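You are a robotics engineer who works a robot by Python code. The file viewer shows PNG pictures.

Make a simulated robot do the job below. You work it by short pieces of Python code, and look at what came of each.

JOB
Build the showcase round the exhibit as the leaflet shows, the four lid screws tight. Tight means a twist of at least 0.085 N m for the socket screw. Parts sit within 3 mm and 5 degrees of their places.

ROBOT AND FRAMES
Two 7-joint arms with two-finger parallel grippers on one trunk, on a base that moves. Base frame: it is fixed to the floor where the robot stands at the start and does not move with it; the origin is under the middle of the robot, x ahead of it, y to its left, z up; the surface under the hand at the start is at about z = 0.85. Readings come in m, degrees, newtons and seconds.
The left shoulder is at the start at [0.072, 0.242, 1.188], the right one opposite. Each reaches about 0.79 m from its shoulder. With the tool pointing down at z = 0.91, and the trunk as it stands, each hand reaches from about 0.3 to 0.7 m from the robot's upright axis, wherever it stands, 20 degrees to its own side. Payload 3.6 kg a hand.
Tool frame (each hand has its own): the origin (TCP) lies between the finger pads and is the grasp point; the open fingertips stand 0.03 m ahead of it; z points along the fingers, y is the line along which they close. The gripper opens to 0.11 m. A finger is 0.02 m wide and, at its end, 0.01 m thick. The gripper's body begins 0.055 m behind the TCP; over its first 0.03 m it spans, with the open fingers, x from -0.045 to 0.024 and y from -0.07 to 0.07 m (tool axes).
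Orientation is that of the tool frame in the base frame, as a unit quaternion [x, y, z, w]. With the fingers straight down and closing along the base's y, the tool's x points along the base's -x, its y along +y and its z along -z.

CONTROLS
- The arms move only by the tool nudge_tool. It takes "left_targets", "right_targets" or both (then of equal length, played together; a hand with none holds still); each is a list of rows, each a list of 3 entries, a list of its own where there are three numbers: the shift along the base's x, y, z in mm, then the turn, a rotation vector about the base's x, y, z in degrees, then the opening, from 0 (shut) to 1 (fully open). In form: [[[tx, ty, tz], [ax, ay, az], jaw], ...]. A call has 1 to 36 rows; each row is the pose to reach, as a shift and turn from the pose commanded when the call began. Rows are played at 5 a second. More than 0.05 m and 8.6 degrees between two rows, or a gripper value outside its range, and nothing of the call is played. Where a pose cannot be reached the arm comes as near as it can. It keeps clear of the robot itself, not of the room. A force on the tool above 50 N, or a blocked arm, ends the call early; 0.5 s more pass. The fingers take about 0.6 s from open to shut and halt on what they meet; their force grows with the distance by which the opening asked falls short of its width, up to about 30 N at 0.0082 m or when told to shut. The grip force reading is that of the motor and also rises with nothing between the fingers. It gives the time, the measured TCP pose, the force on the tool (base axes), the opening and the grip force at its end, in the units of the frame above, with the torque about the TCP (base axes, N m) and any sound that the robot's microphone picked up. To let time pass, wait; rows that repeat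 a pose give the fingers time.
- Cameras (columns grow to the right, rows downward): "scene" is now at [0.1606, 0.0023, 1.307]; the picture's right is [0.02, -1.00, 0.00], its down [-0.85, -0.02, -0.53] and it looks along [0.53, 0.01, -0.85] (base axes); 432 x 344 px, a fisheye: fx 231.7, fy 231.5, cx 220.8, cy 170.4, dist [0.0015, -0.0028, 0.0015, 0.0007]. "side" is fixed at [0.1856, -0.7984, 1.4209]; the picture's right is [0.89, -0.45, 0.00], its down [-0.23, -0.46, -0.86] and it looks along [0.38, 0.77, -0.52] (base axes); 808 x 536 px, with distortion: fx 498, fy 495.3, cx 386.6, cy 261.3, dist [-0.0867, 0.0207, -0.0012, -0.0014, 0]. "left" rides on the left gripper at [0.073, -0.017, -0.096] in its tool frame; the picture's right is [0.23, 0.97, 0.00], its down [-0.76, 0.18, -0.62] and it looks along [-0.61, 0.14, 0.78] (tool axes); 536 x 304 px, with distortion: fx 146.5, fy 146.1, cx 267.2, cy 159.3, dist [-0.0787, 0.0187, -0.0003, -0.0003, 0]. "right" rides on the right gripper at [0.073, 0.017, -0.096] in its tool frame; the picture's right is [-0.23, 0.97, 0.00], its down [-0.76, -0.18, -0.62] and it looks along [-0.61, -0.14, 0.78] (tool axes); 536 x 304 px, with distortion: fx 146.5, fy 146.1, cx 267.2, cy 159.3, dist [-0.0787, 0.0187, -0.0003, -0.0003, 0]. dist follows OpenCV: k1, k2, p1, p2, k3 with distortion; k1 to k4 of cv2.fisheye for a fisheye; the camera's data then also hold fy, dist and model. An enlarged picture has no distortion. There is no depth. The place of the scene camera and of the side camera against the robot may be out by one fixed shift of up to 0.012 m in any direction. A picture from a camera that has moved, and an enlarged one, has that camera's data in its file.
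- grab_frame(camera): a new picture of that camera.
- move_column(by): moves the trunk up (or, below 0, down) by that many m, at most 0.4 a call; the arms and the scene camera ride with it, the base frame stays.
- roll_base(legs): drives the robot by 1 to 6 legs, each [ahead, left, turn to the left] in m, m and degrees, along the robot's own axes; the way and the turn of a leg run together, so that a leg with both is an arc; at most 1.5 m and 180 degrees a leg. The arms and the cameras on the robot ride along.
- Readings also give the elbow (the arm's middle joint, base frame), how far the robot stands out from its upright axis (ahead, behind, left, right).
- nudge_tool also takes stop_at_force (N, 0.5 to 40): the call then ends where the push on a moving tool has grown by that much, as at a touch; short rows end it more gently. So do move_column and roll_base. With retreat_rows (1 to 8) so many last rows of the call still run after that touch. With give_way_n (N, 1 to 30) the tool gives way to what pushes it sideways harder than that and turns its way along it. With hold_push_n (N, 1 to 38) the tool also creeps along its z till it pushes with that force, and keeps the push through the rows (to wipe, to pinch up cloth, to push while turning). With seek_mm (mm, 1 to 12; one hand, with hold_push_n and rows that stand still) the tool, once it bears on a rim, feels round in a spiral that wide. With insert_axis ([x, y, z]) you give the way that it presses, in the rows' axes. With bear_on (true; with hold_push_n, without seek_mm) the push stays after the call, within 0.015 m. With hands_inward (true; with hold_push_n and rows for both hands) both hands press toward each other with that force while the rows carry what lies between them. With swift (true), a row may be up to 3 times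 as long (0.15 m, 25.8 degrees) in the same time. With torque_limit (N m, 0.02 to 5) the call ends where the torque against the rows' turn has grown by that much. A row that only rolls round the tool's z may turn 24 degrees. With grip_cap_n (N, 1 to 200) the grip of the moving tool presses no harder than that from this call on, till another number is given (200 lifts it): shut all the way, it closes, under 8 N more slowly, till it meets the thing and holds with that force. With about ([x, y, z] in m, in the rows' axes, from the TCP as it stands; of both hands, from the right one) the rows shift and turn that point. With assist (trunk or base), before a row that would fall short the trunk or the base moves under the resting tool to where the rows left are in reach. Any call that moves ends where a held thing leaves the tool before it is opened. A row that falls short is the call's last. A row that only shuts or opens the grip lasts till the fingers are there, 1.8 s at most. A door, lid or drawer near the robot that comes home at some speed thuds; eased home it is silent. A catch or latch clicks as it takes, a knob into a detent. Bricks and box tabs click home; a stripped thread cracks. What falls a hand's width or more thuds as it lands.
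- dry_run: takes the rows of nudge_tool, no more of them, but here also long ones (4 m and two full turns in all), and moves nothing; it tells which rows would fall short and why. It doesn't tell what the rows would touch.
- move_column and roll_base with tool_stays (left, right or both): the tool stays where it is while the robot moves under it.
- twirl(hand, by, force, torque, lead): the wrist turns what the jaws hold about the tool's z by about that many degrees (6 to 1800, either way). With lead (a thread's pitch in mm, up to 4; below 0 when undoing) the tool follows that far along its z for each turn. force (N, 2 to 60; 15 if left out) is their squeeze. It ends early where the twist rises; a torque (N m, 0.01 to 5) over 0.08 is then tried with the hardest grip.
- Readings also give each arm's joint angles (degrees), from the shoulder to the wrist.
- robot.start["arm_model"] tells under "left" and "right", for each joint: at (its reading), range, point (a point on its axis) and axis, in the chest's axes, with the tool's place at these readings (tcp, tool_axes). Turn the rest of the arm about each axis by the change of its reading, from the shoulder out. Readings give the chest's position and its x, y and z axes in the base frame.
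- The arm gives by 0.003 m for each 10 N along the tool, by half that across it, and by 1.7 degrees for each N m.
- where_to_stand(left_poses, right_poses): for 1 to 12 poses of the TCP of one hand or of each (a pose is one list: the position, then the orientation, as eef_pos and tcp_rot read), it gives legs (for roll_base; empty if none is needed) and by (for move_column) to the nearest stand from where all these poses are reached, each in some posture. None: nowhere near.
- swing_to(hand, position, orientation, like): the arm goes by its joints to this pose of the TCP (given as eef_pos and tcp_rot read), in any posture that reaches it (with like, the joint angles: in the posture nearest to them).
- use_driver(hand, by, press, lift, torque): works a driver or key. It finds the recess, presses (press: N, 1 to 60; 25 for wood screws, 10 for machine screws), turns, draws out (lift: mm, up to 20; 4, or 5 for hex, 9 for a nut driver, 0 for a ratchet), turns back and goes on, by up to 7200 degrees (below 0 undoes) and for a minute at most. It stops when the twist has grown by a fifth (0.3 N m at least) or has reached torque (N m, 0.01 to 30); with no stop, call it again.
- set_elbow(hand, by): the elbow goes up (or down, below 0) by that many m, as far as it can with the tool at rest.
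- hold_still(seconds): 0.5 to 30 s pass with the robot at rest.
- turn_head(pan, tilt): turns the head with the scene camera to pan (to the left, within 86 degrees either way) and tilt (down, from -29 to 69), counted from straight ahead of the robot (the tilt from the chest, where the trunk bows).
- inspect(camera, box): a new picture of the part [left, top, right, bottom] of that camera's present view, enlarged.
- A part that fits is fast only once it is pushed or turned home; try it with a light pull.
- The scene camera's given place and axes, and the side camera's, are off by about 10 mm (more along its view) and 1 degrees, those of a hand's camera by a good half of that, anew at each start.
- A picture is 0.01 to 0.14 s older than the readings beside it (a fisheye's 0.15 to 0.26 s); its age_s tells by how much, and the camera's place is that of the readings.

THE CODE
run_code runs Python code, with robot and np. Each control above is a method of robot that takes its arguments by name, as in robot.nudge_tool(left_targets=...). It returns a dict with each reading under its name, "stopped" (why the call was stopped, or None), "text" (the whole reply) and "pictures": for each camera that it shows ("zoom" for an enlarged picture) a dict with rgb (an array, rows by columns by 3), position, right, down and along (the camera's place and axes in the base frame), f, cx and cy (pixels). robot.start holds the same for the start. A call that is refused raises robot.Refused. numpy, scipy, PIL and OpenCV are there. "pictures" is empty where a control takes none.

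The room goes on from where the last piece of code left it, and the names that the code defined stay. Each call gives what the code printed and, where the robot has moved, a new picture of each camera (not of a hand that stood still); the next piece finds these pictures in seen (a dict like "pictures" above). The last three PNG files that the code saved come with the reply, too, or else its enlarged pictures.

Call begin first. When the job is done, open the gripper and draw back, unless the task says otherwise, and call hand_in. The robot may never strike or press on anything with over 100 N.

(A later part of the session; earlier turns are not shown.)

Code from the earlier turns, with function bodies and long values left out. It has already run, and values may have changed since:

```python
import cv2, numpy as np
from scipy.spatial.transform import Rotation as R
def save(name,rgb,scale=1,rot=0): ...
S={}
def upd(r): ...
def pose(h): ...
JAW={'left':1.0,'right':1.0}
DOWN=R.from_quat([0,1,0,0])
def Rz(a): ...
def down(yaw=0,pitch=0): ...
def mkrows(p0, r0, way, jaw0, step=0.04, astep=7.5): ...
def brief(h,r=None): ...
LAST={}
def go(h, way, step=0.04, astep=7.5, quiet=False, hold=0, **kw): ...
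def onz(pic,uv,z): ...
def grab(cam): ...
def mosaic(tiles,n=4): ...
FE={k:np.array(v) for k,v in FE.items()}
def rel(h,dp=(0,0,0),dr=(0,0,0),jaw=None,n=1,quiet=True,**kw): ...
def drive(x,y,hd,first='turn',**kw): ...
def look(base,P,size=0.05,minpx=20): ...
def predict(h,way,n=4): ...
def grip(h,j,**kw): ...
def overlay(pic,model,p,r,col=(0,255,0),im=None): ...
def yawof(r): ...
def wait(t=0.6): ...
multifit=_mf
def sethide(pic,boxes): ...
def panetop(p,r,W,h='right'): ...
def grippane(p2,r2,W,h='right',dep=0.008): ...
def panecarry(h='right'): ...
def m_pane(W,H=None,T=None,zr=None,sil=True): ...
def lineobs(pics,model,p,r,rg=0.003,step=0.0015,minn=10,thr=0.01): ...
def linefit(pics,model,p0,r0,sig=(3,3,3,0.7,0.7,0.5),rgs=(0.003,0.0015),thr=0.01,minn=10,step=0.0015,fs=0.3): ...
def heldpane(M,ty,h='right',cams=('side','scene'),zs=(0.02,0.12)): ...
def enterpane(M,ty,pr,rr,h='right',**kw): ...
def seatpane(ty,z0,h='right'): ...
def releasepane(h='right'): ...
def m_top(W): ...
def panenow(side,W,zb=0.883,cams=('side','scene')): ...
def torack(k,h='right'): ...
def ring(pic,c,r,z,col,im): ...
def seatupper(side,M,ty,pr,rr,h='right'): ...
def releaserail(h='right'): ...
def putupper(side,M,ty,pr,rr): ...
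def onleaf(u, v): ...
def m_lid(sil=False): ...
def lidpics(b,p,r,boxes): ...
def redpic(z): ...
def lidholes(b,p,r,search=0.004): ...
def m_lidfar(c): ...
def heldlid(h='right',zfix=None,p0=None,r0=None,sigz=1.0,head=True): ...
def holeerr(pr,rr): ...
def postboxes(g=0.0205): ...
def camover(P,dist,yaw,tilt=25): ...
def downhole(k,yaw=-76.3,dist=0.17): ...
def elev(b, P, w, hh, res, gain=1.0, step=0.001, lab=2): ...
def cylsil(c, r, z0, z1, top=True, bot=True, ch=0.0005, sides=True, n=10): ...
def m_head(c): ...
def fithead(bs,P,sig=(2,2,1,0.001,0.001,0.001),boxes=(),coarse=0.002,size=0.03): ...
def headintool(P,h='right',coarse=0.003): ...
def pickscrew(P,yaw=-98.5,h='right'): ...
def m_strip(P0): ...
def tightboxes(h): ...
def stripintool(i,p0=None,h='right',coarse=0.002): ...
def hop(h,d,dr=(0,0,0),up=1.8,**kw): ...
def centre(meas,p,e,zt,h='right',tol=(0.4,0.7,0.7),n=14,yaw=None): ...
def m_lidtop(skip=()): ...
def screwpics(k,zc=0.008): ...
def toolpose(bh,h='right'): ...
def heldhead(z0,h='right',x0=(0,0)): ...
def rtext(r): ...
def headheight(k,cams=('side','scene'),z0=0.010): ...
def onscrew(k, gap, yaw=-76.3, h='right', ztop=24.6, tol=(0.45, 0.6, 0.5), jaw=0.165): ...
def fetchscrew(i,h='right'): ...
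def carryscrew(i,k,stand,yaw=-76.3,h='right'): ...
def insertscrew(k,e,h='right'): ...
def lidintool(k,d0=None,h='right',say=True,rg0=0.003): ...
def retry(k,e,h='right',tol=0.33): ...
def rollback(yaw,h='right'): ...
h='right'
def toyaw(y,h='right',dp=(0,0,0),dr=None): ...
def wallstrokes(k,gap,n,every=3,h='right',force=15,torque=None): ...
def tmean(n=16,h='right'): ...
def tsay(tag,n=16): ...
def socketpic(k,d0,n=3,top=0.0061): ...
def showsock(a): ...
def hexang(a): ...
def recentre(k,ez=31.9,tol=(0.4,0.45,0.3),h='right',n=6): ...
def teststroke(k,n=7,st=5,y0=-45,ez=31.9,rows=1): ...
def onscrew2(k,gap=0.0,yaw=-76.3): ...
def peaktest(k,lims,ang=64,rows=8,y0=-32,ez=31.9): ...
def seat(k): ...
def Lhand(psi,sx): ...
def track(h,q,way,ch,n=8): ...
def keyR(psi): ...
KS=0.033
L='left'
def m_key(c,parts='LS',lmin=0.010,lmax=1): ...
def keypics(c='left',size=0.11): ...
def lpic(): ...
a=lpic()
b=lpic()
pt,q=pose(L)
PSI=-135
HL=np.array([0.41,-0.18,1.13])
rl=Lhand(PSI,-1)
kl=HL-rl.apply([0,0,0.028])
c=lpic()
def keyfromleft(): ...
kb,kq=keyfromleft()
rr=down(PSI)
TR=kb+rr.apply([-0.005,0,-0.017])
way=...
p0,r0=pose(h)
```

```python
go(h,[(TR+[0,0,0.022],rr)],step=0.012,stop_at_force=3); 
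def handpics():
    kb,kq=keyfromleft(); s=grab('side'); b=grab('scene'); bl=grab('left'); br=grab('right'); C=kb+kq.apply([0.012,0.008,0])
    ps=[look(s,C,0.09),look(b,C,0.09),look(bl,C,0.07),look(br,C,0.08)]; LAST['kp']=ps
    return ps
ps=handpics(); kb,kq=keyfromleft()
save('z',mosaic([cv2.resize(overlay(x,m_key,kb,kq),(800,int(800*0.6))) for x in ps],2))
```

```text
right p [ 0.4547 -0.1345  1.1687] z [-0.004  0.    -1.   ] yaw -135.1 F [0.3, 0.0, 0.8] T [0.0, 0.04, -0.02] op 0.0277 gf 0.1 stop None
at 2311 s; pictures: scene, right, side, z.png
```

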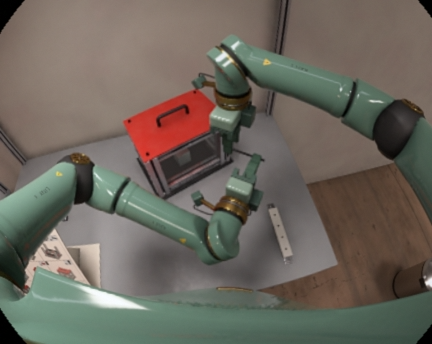

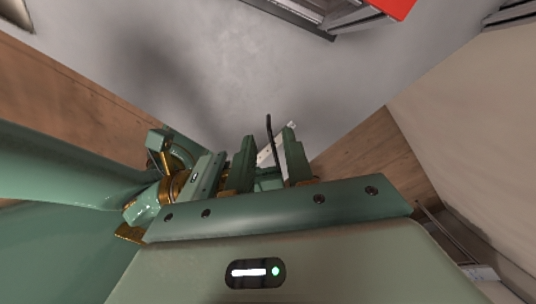

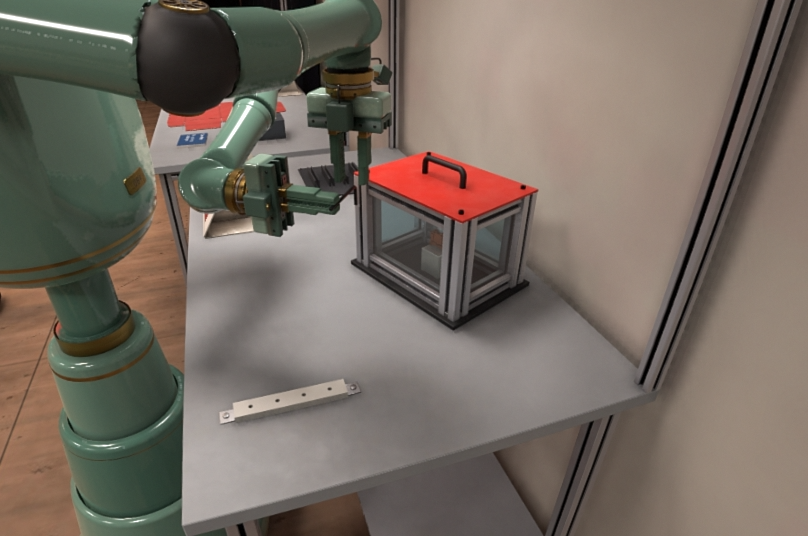

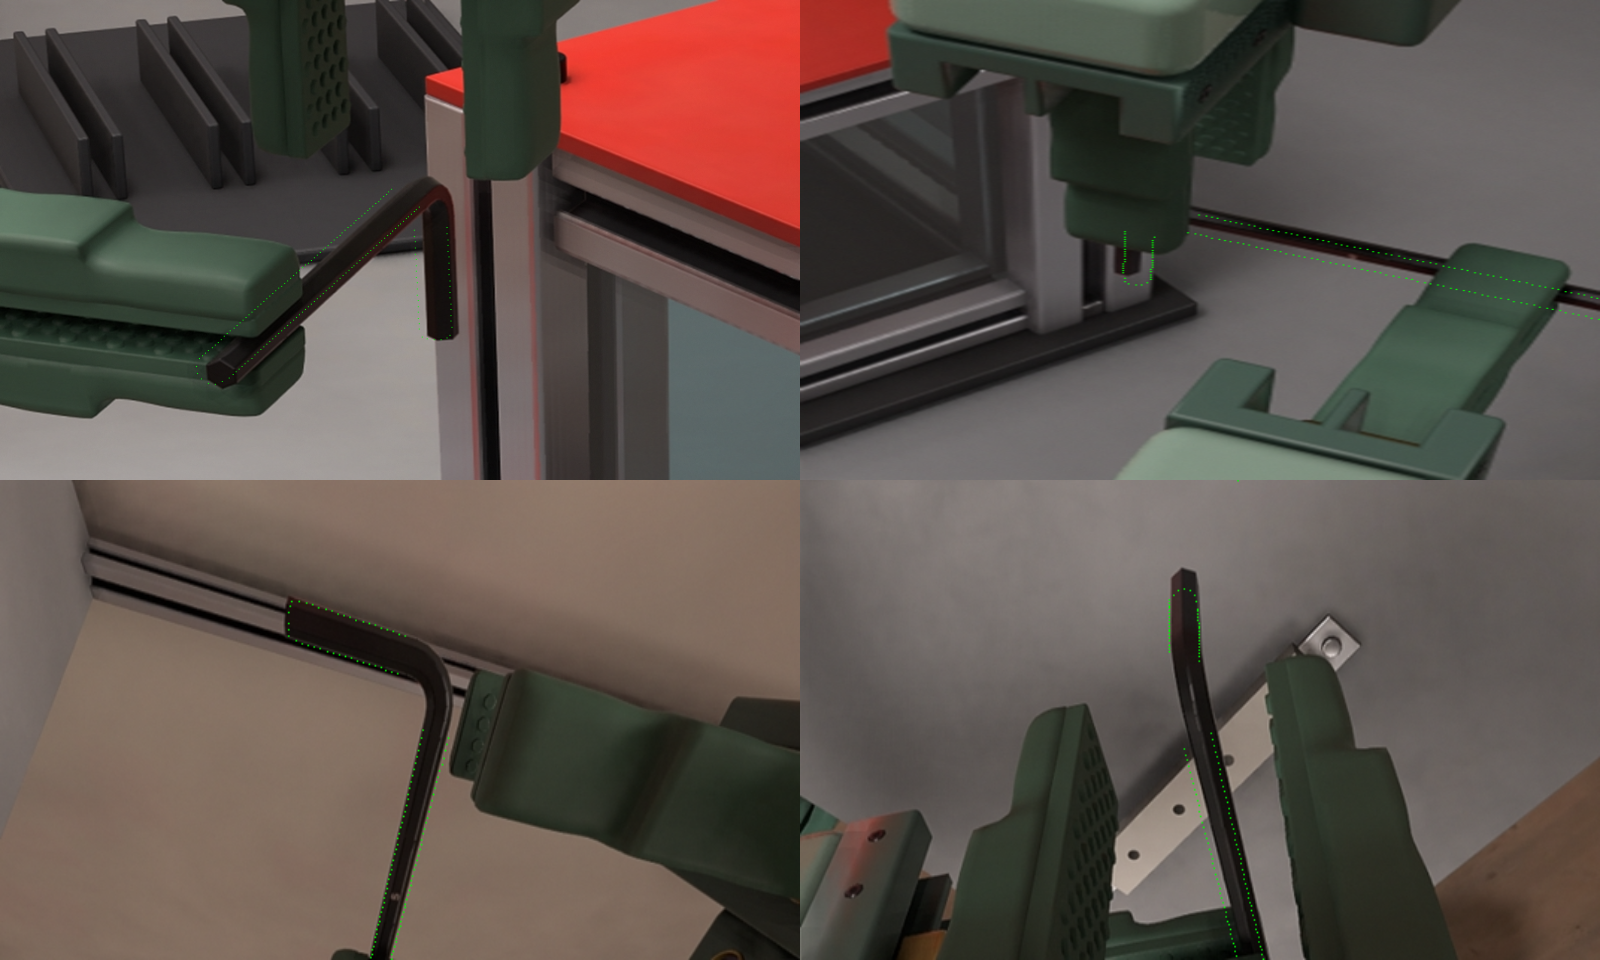

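```python
KT_=R.from_matrix(np.array([[-1,0,0],[0,0,1],[0,1,0]]).T)   # key axes in the right tool frame: long arm along -x, short arm along +z
def keyintool(p0=None,r0=None,cams=(0,3),sig=(2,2,2,1,1,1),say=True):
    if p0 is None: p0,r0=keyfromleft()
    ps=handpics(); bx=tightboxes('right')+tightboxes('left'); pics=[sethide(ps[i],bx) for i in cams]
    st=[np.zeros(3)]+[r0.apply(d)/1000 for d in([-2.5,0,1.2],[-2.5,0,0])]
    p,r=multifit(pics,m_key,p0,r0,st,sig=sig,rng=(0.002,0.001,0.0006),step=0.001)
    pt,q=toolpose(ps[3]) if False else pose('right'); e=q.inv().apply(p-pt)*1000; dr=(q.inv()*r*KT_.inv()).as_rotvec(degrees=True)
    if say: print('bend in tool',np.round(e,2),'turn',np.round(dr,2),LAST['fitq'])
    return p,r,e,dr
print(np.linalg.det(KT_.as_matrix()),KT_.apply(np.eye(3)).round(2))
p,r,e,dr=keyintool(); q=pose(h)[1]
rel(h,q.apply(e-[6,-0.3,17]),n=8,stop_at_force=2.5); brief(h)
p,r,e,dr=keyintool(p,r); ps=LAST['kp']
save('z',mosaic([cv2.resize(overlay(x,m_key,p,r),(800,480)) for x in ps],2))
```

```text
0.9999999999999993 [[-1.  0.  0.]
 [ 0.  0.  1.]
 [ 0.  1.  0.]]
bend in tool [ 8.55  1.62 37.78] turn [ 0.43  0.89 -0.12] [0.98, 0.91]
right p [ 0.4583 -0.1329  1.1484] z [ 0.002  0.001 -1.   ] yaw -134.8 F [-0.6, 0.5, 0.2] T [0.0, -0.01, -0.04] op 0.0277 gf 0.0 stop None
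bend in tool [ 5.91 -0.36 18.07] turn [0.54 0.64 0.24] [0.93, 0.97]
at 2313 s; pictures: scene, right, side, z.png
```

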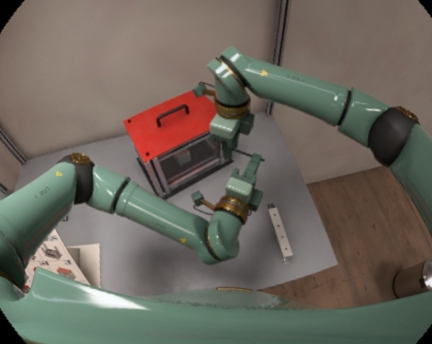

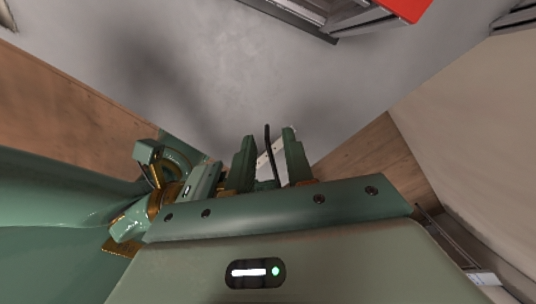

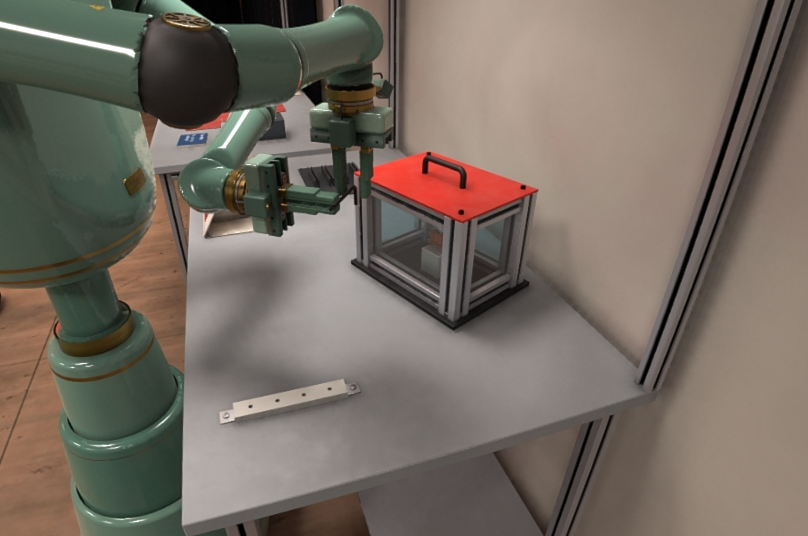

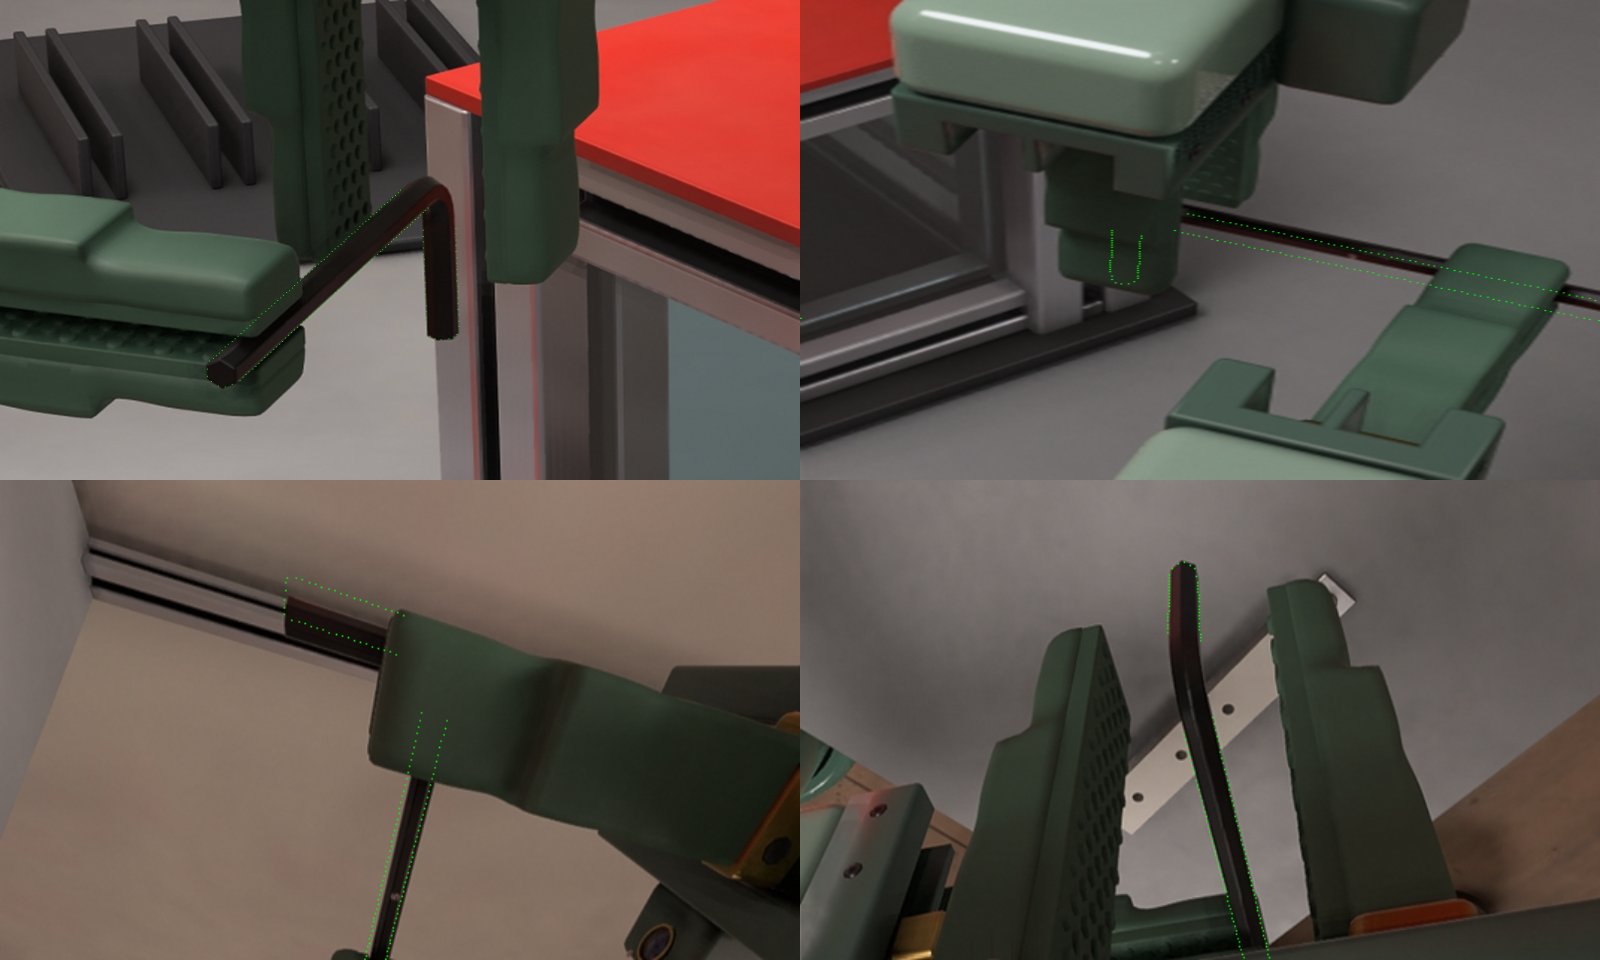

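```python
q=pose(h)[1]; drw=q.apply([0.5,0.7,0.1]); ab=q.apply([6,0,18])
rel(h,q.apply(e-[6,-0.3,15])-(R.from_rotvec(drw,degrees=True).apply(ab)-ab),drw,n=4,stop_at_force=2.5)
p,r,e,dr=keyintool(p,r)
if abs(e[1]+0.3)>0.7: hop(h,q.apply([0,e[1]+0.3,0])*0.8,up=0.5); p,r,e,dr=keyintool(p,r)
grip(h,0.075); grip(h,0); wait(1); brief(L); print(S['left_mean force'],S['right_mean force'])
HOVER=dict(L=pose(L),R=pose(h),qL=S['left_joint angles'],qR=S['right_joint angles'],base=S['robot x, y, heading'],chest=S['chest position'])
assert 0.002<S['right_opening']<0.0055 and S['right_grasp_force']>25
grip(L,0.18); wait(1); ql=pose(L)[1]; rel(L,ql.apply([0,0,-35]),n=5); brief(L); brief(h)
p,r,e,dr=keyintool(p,r); ps=LAST['kp']; KE=(e.copy(),dr.copy())
save('z',mosaic([cv2.resize(overlay(x,m_key,p,r),(800,480)) for x in ps],2))
```

```text
bend in tool [ 5.21 -0.15 14.66] turn [ 0.31 -0.04  0.16] [0.91, 0.94]
right p [ 0.4567 -0.1318  1.1447] z [ 0.006  0.022 -1.   ] yaw -134.7 F [0.4, -0.5, 0.5] T [0.03, 0.05, -0.03] op 0.0092 gf 0.0 stop None
right p [ 0.4571 -0.132   1.145 ] z [ 0.009  0.021 -1.   ] yaw -134.8 F [-0.6, 0.0, -0.6] T [0.0, -0.02, -0.06] op 0.0047 gf 29.8 stop None
left p [ 0.3911 -0.1599  1.131 ] z [ 0.708 -0.706  0.002] yaw 112.5 F [-0.1, 0.0, -0.2] T [0.03, 0.03, 0.07] op 0.0042 gf 30.2 stop None
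[0.38, 0.5, 0.53] [-0.45, -0.48, 0.16]
left p [ 0.3909 -0.16    1.131 ] z [ 0.708 -0.706  0.002] yaw 112.5 F [0.8, -0.8, -0.6] T [0.0, 0.01, 0.01] op 0.0194 gf 0.1 stop None
left p [ 0.3659 -0.1359  1.1303] z [ 0.708 -0.706 -0.   ] yaw 139.1 F [-0.2, -0.3, -1.1] T [-0.01, -0.01, 0.01] op 0.0194 gf 0.1 stop None
right p [ 0.4571 -0.1321  1.1451] z [ 0.006  0.022 -1.   ] yaw -134.7 F [-0.7, -0.4, 0.0] T [-0.01, 0.01, 0.04] op 0.0047 gf 29.4 stop None
bend in tool [ 6.3   1.44 14.43] turn [-0.32 -0.41  0.17] [0.94, 0.73]
at 2320 s; pictures: scene, right, left, side, z.png
```

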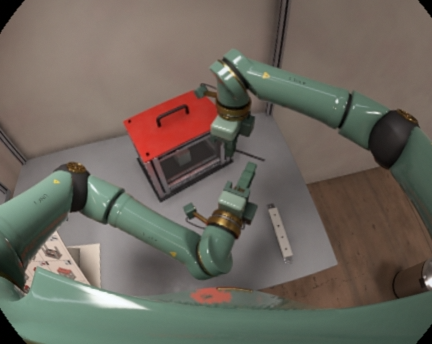

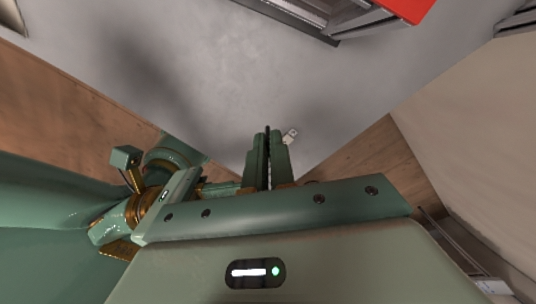

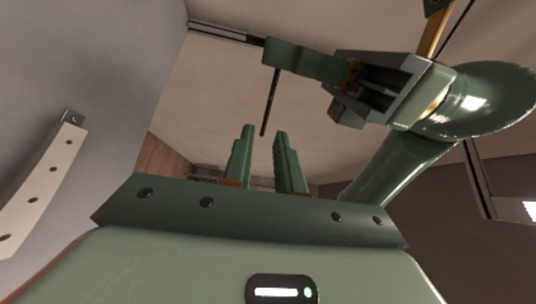

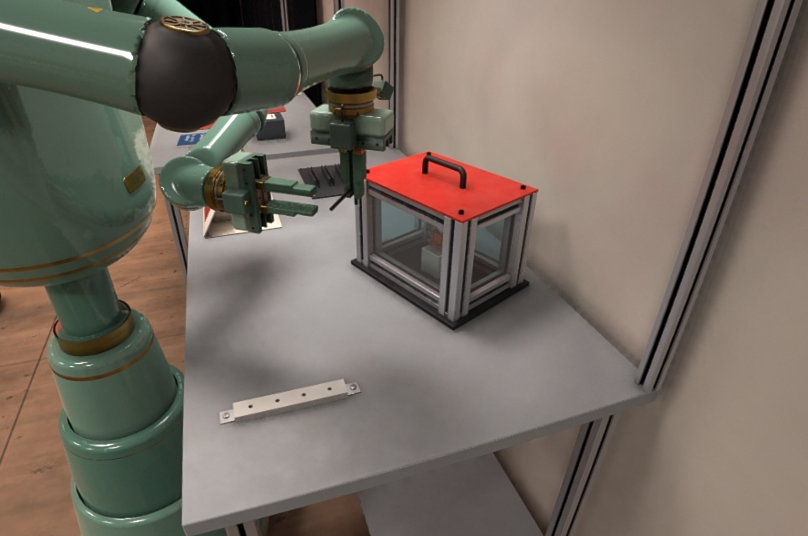

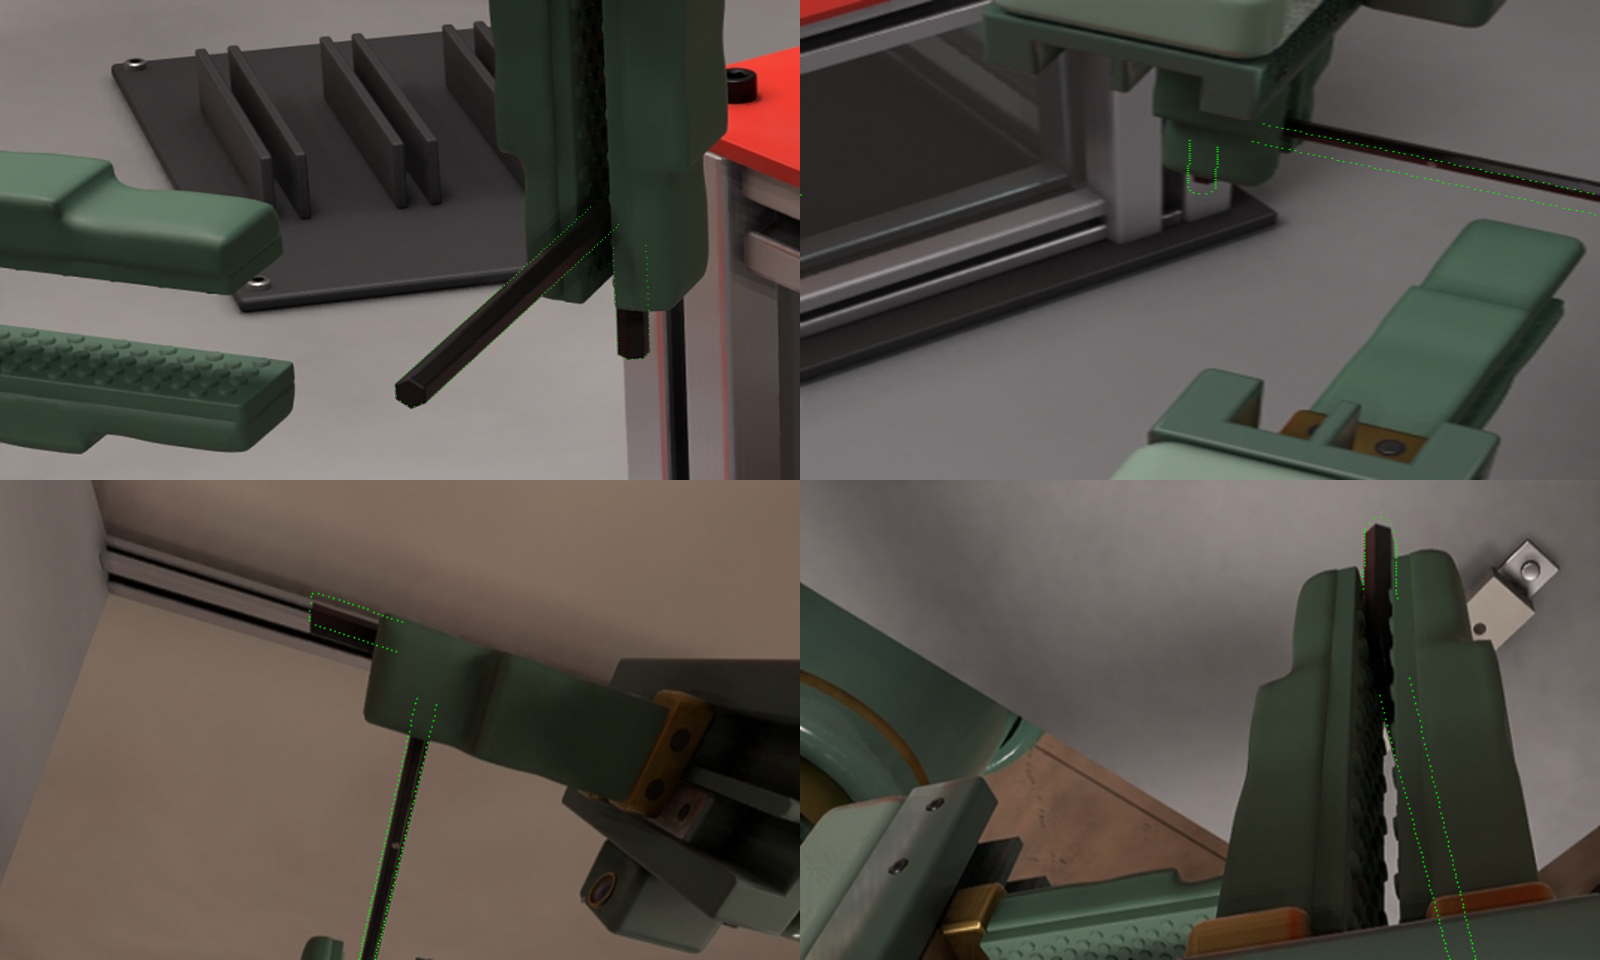

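```python
s=grab('side'); print([np.round(onz(s,np.array(uv,float),1.0658),3) for uv in((424,173),(463,188))])
go(h,[((0.47,-0.20,1.22),None),((0.46,-0.28,1.22),down(-120))],step=0.025,astep=5)
predict(L,[((0.37,-0.05,1.20),rl),((0.42,0.10,1.36),down(-112))])
go(L,[((0.37,-0.05,1.20),None),((0.42,0.10,1.36),down(-112))],step=0.03,astep=6); print(S['left_joint angles'],S['left_elbow'])
drive(0.066,0.055,26); upd(robot.turn_head(pan=-34,tilt=42)); brief(h); brief(L); print(S['left_elbow'])
```

```text
[array([0.672, 0.017, 1.066]), array([ 0.697, -0.083,  1.066])]
right p [ 0.459  -0.2809  1.2196] z [-0.005 -0.007 -1.   ] yaw -120.4 F [0.1, -0.7, -0.2] T [0.01, -0.01, 0.0] op 0.0047 gf 29.6 stop None
[ 0.37 -0.05  1.2 ] [  59.   34. -118.  133.  -15. -111.   47.] err 0.0000 ('upper', 'leaf0', 0.098)
[0.42 0.1  1.36] [ 141.   50. -124.  126.  148.  -95.    5.] err 0.0518 ('fore', 'leaf0', 0.24)
left p [ 0.3764 -0.0297  1.2186] z [ 0.719 -0.666 -0.197] yaw -124.3 F [-0.2, -0.4, 0.4] T [0.02, 0.0, 0.02] op 0.0194 gf 0.1 stop None
[27.9, 41.5, -78.2, 143.8, -11.6, -90.3, 10.0] [0.3403, 0.3623, 1.209]
base [0.066, 0.0564, 26.6] None
right p [0.5845 0.1975 1.2187] z [ 0.003 -0.009 -1.   ] yaw -68.7 F [0.5, 0.4, -0.2] T [0.02, 0.0, -0.04] op 0.0047 gf 29.5 stop None
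left p [0.3366 0.2879 1.2202] z [ 0.969  0.149 -0.196] yaw -72.8 F [-0.4, -0.8, 0.4] T [0.02, -0.06, -0.01] op 0.0194 gf 0.2 stop None
[0.0085, 0.504, 1.2063]
at 2330 s; pictures: scene, right, left, side
```

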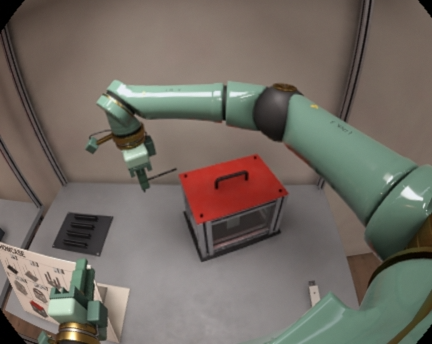

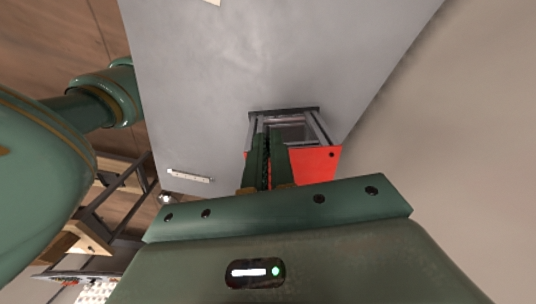

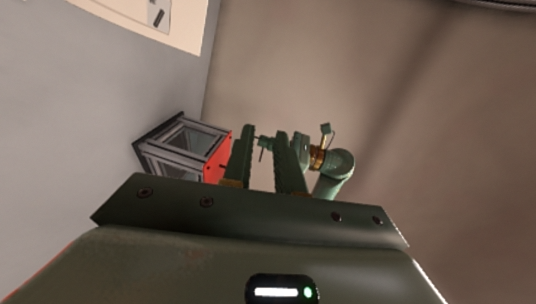

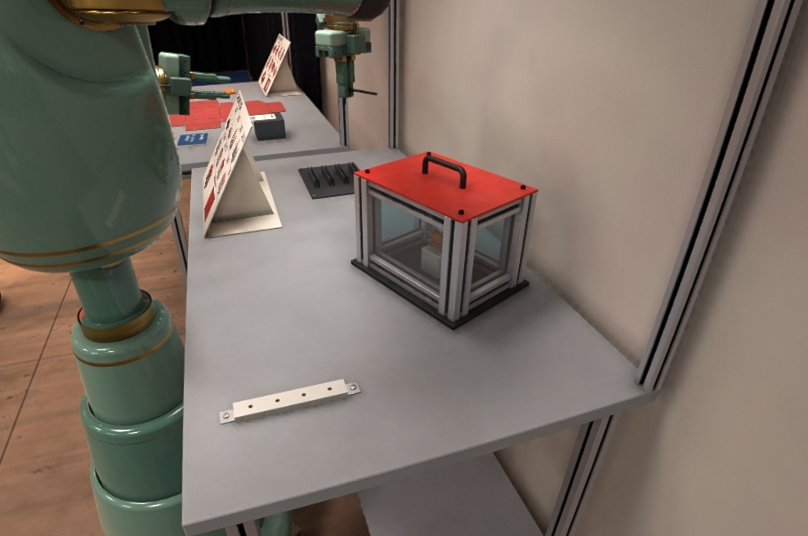

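```python
print(LAST['r']['stopped'])
pl,ql=pose(L); tgt=(np.array([0.40,0.42,1.36]),Rz(15)*ql)
predict(L,[(pl+[0.03,0.03,0.07],ql),tgt])
go(L,[(pl+[0.03,0.03,0.07],None),tgt],step=0.03); print(S['left_joint angles'],S['left_elbow'],rtext(LAST['r']))
k='NR'; KTIP=np.array([5.5,-0.3,47.6]); rr=down(-76.3)
def keyover(k,yaw,above,dx=0):
    rr=down(yaw); return FE['h'+k]+[0,0,0.0061+above/1000]-rr.apply((KTIP+[dx,0,0])/1000),rr
T,rr=keyover(k,-76.3,12,6)
go(h,[(np.r_[T[:2],1.20],rr),(T,rr)],step=0.03); print(S['right_joint angles'])
d0,e=lidintool(k,np.zeros(3)); a=socketpic(k,d0); print(hexang(a))
save('z',mosaic([showsock(a),cv2.resize(look(LAST['bh'],FE['h'+k]+d0+[0,0,0.01],0.05)['rgb'],(823,467))],2))
```

```text
None
[0.367 0.318 1.29 ] [ 112.   17. -144.  141.   33. -120.   90.] err 0.0298 ('wrist', 'leaf0', 0.16)
[0.4  0.42 1.36] [ 131.   35. -142.  141.   39.  -97.   71.] err 0.0276 ('wrist', 'leaf0', 0.177)
left p [0.3403 0.2894 1.2266] z [ 0.969  0.147 -0.197] yaw -72.6 F [0.2, -0.6, 0.3] T [0.02, 0.03, -0.05] op 0.0194 gf 0.1 stop None
[28.8, 41.4, -77.0, 144.0, -9.7, -90.4, 9.4] [0.0108, 0.5068, 1.2102] ['left hand out of reach, approached as far as the arm can: row 1 (row 1: joint 4 at its end (1 is at the shoulder); short by 0.019 m and 0.0 degrees)']
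right p [ 0.6342 -0.1863  1.1326] z [ 0.  0. -1.] yaw -76.2 F [-0.1, -0.2, 0.6] T [-0.02, 0.01, -0.03] op 0.0047 gf 30.3 stop None
[72.7, 75.2, -87.3, 94.0, -122.4, 89.9, -84.7]
hole in tool [13.08 -0.35 66.3 ] axis [0.2 0. ] n 38 in 1.00
(np.float32(11.055139), np.float32(0.6579444), (np.int64(197), np.int64(229)))
at 2335 s; pictures: scene, right, left, side, z.png
```

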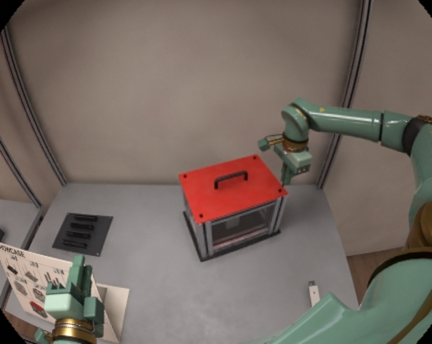

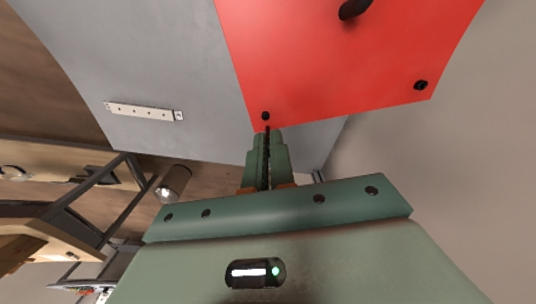

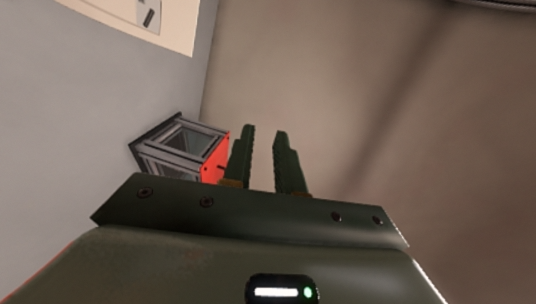

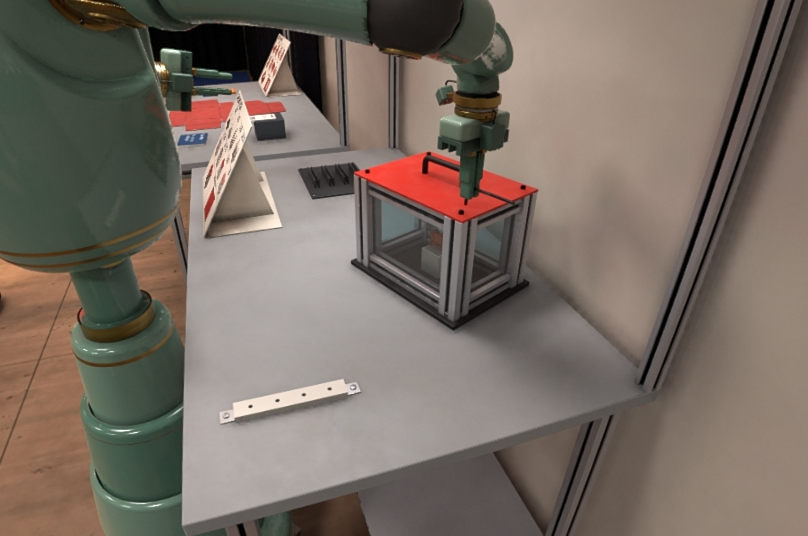

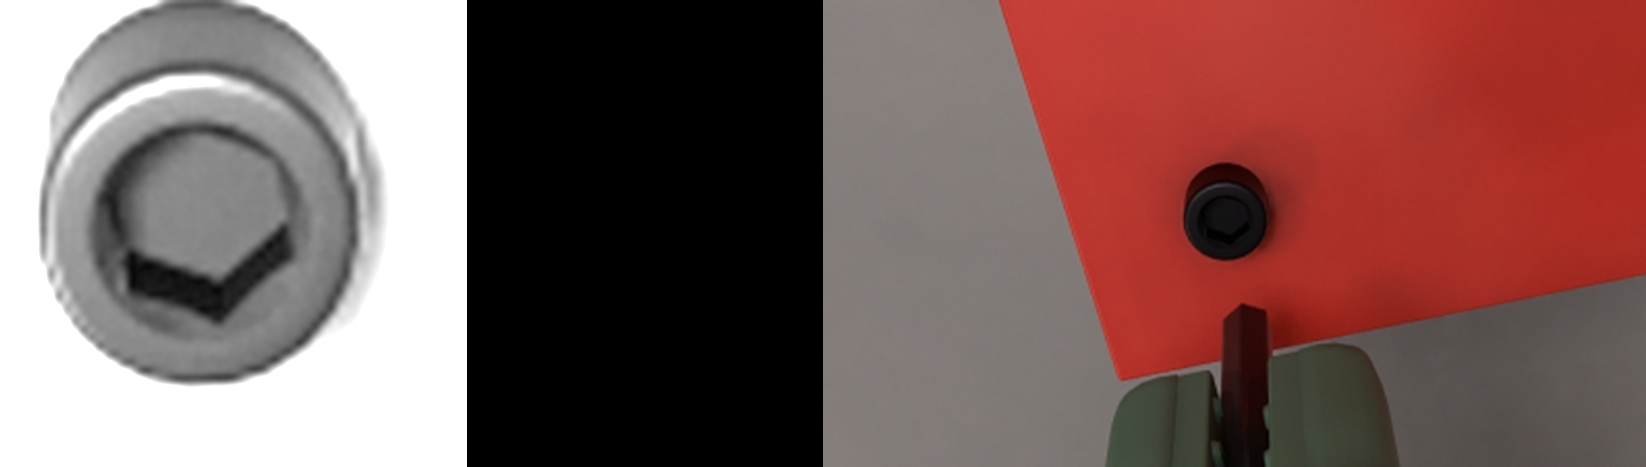

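```python
pl,ql=pose(L); tgt=(np.array([0.50,0.43,1.32]),Rz(15)*ql)
predict(L,[(pl+[0.08,0.015,0.01],ql),tgt])
go(L,[(pl+[0.08,0.015,0.01],None),tgt],step=0.03); print(S['left_joint angles'],S['left_elbow'],rtext(LAST['r']))
def tipintool(z=None,say=True):
    z=KTIP[2] if z is None else z
    bh=grab('right'); pt,q=toolpose(bh); tip=pt+q.apply(np.r_[KTIP[:2],z]/1000); r0=q*KT_; p0=tip-r0.apply([0,KS,0])
    pic=look(bh,tip-q.apply([0,0,0.005]),0.025); m=lambda c:m_key(c,'S',lmin=0.023)
    p,r=multifit([pic],m,p0,r0,[np.zeros(3),r0.apply([0.001,0,0]),r0.apply([-0.001,0,0])],sig=(2,0.001,2,0.3,0.001,0.001),rng=(0.001,0.0005,0.0003),step=0.0005)
    t=q.inv().apply(p+r.apply([0,KS,0])-pt)*1000
    if say: print('tip in tool',np.round(t,2),LAST['fitq'])
    return t
t=tipintool(); save('z',LAST['ims'][0])
```

```text
[0.422 0.305 1.235] [ 38.  35. -71. 132.  -0. -83.   6.] err 0.0000 ('wrist', 'leaf0', 0.123)
[0.5  0.43 1.32] [ 51.  34. -56. 118.  18. -86.   1.] err 0.0000 ('wrist', 'leaf0', 0.126)
left p [0.4977 0.4286 1.3213] z [ 0.9    0.393 -0.19 ] yaw -55.8 F [-0.6, -0.2, -0.3] T [-0.01, -0.01, 0.01] op 0.0194 gf 0.0 stop None
[51.8, 34.8, -57.9, 118.2, 18.5, -86.6, 2.4] [0.1094, 0.5247, 1.273] []
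tip in tool [ 6.02 -0.35 47.6 ] [0.89]
at 2337 s; pictures: scene, left, side, z.png
```

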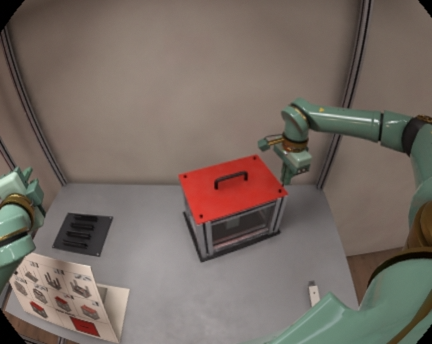

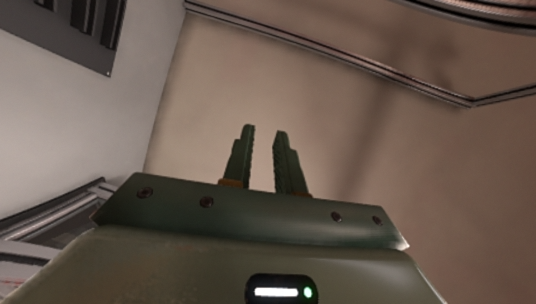

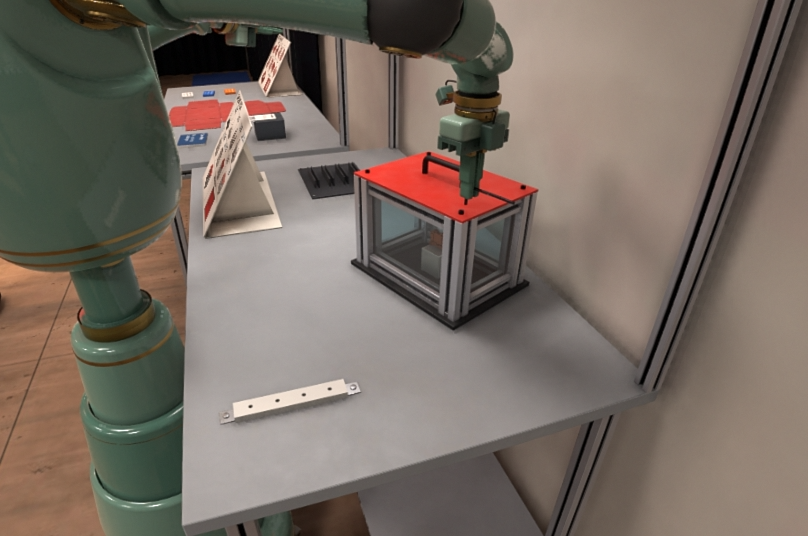

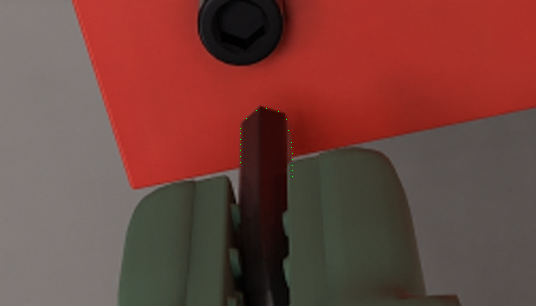

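```python
KTIP=t.copy()
def m_rim(c):
    segs=cylsil(c,0.005,-0.006,0,top=True,bot=True,n=14); return segs
def headnow(k,say=True):
    d0,e=lidintool(k,np.zeros(3),say=False); bh=LAST['bh']; pt,q=toolpose(bh); eh=e-[0,0,6.1]; P=pt+q.apply(eh/1000)
    bx=[(pt+q.apply((KTIP-[0,0,16])/1000),q,[0.0033,0.003,0.0165])]+[(pt+q.apply([0.0007,s*0.008,0.0155]),q,[0.011,0.0062,0.0162]) for s in(1,-1)]
    pic=sethide(look(bh,P,0.022),bx)
    p,r=multifit([pic],m_rim,P,Rz(0),[np.zeros(3)],sig=(1,1,0.001,0.001,0.001,0.001),rng=(0.001,0.0005,0.0003),step=0.0005,thr=0.015)
    e2=q.inv().apply(p-pt)*1000; LAST['hn']=LAST['ims'][0]; LAST['d0']=d0
    if say: print('head-tip by lid',np.round(eh-KTIP,2),'by head',np.round(e2-KTIP,2),LAST['fitq'],'axis',np.round(LAST['tilt'],2),'yaw %.1f'%yawof(pose(h)[1]*DOWN.inv()))
    return e2-KTIP
def keymove(d,dyaw=0,n=3,**kw):
    # shift the tip by d (tool axes, mm) and turn about it
    q=pose(h)[1]; ab=q.apply(KTIP); rv=np.array([0,0,dyaw],float)
    rows=[[[float(x) for x in q.apply(d)*f-(R.from_rotvec(rv*f,degrees=True).apply(ab)-ab)],[float(x) for x in rv*f],0.0] for f in np.arange(1,n+1)/n]
    r=upd(robot.nudge_tool(right_targets=rows,**kw)); LAST['r']=r; return r
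def tippics(k):
    s=grab('side'); P=FE['h'+k]+[0,0,0.0061]
    save('z',mosaic([elev(s,P+[0,0,0.002],0.024,0.024,0.00005,1.8),cv2.resize(np.clip(LAST['hn']*1.8,0,255).astype(np.uint8),(845,480))],2))
d=headnow(k); keymove(d-[0,0,2.0],-78.9-yawof(pose(h)[1]*DOWN.inv()),n=6,stop_at_force=2.5); d=headnow(k); tippics(k)
```

```text
head-tip by lid [ 6.87 -0.31 12.63] by head [ 6.89 -0.83 12.63] [0.9] axis [0.2 0. ] yaw -76.2
head-tip by lid [-0.48  1.09  2.26] by head [-0.43  0.57  2.26] [0.91] axis [-0.    0.21] yaw -78.7
at 2340 s; pictures: scene, right, side, z.png
```

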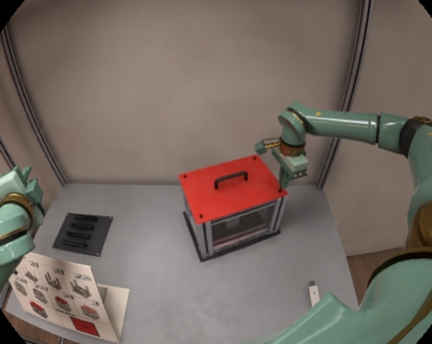

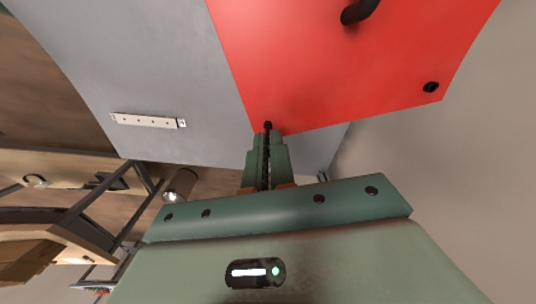

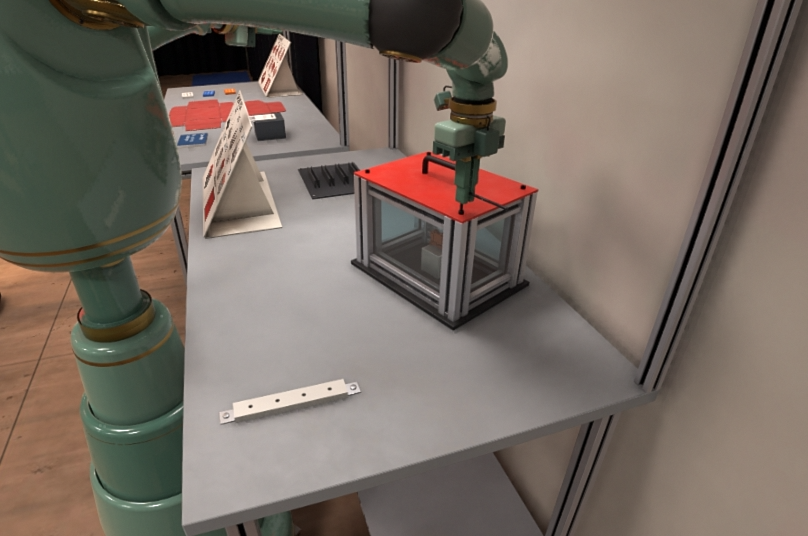

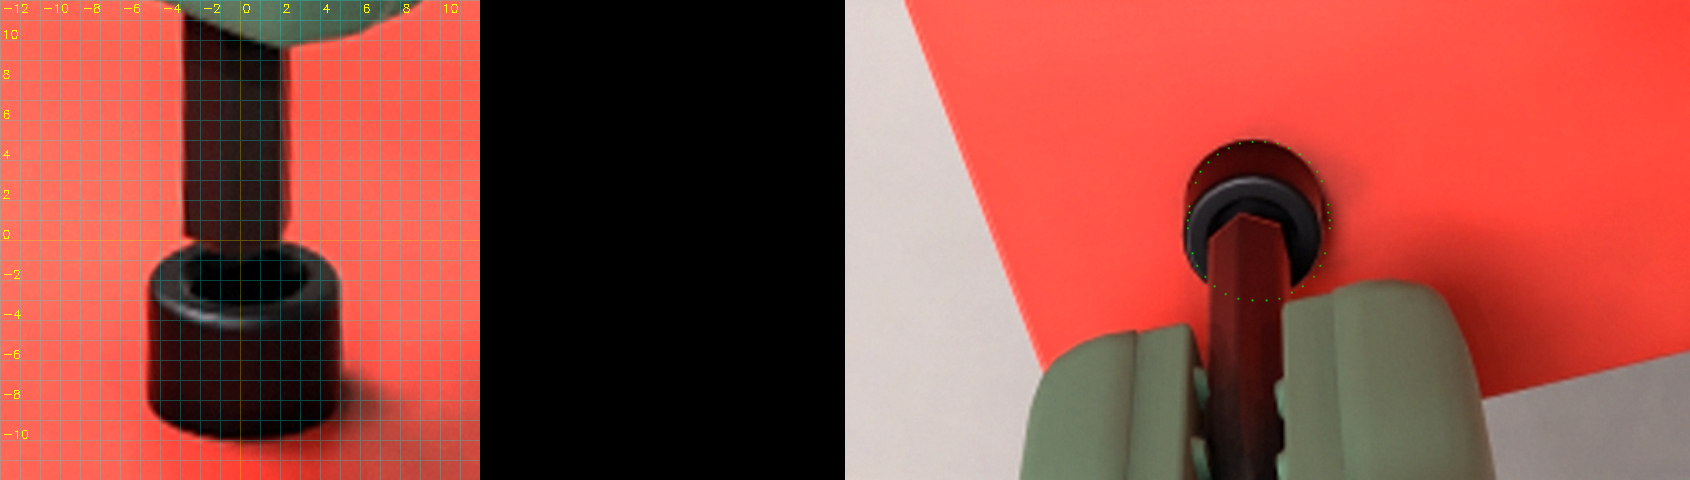

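```python
HB=np.array([0,-0.3,0])
def keyalign(k,above=1.0,tol=0.3,n=7):
    d=headnow(k)+HB
    for i in range(n):
        if np.abs(d[:2]).max()<tol and 0.3<d[2]<above+0.9: break
        hop(h,pose(h)[1].apply([d[0]*0.65,d[1]*0.65,(d[2]-above)*0.7]),up=1.0); d=headnow(k)+HB
    return d
def keydown(k,d,depth=3.6,f=3.5):
    keymove([d[0]*0.4,d[1]*0.4,d[2]+depth],n=12,stop_at_force=f); st=S['stopped']; wait(0.6); F=S['right_mean force']; d=headnow(k)+HB; print('stop' if st else 'no stop','F',F,'in by %.2f'%-d[2]); return d
d=keyalign(k); d=keydown(k,d); tippics(k)
```

```text
head-tip by lid [-0.47  1.07  2.32] by head [-0.43  0.54  2.32] [0.91] axis [-0.    0.21] yaw -78.7
head-tip by lid [0.57 0.96 1.88] by head [0.53 0.36 1.88] [0.88] axis [0.01 0.24] yaw -78.7
head-tip by lid [-0.09  0.52  0.54] by head [-0.1   0.03  0.54] [0.88] axis [0.08 0.23] yaw -78.7
head-tip by lid [-0.36  0.87 -3.15] by head [-0.24  0.35 -3.14] [0.88] axis [0.1  0.33] yaw -78.6
no stop F [-0.79, -0.58, 0.14] in by 3.14
at 2346 s; pictures: scene, right, side, z.png
```

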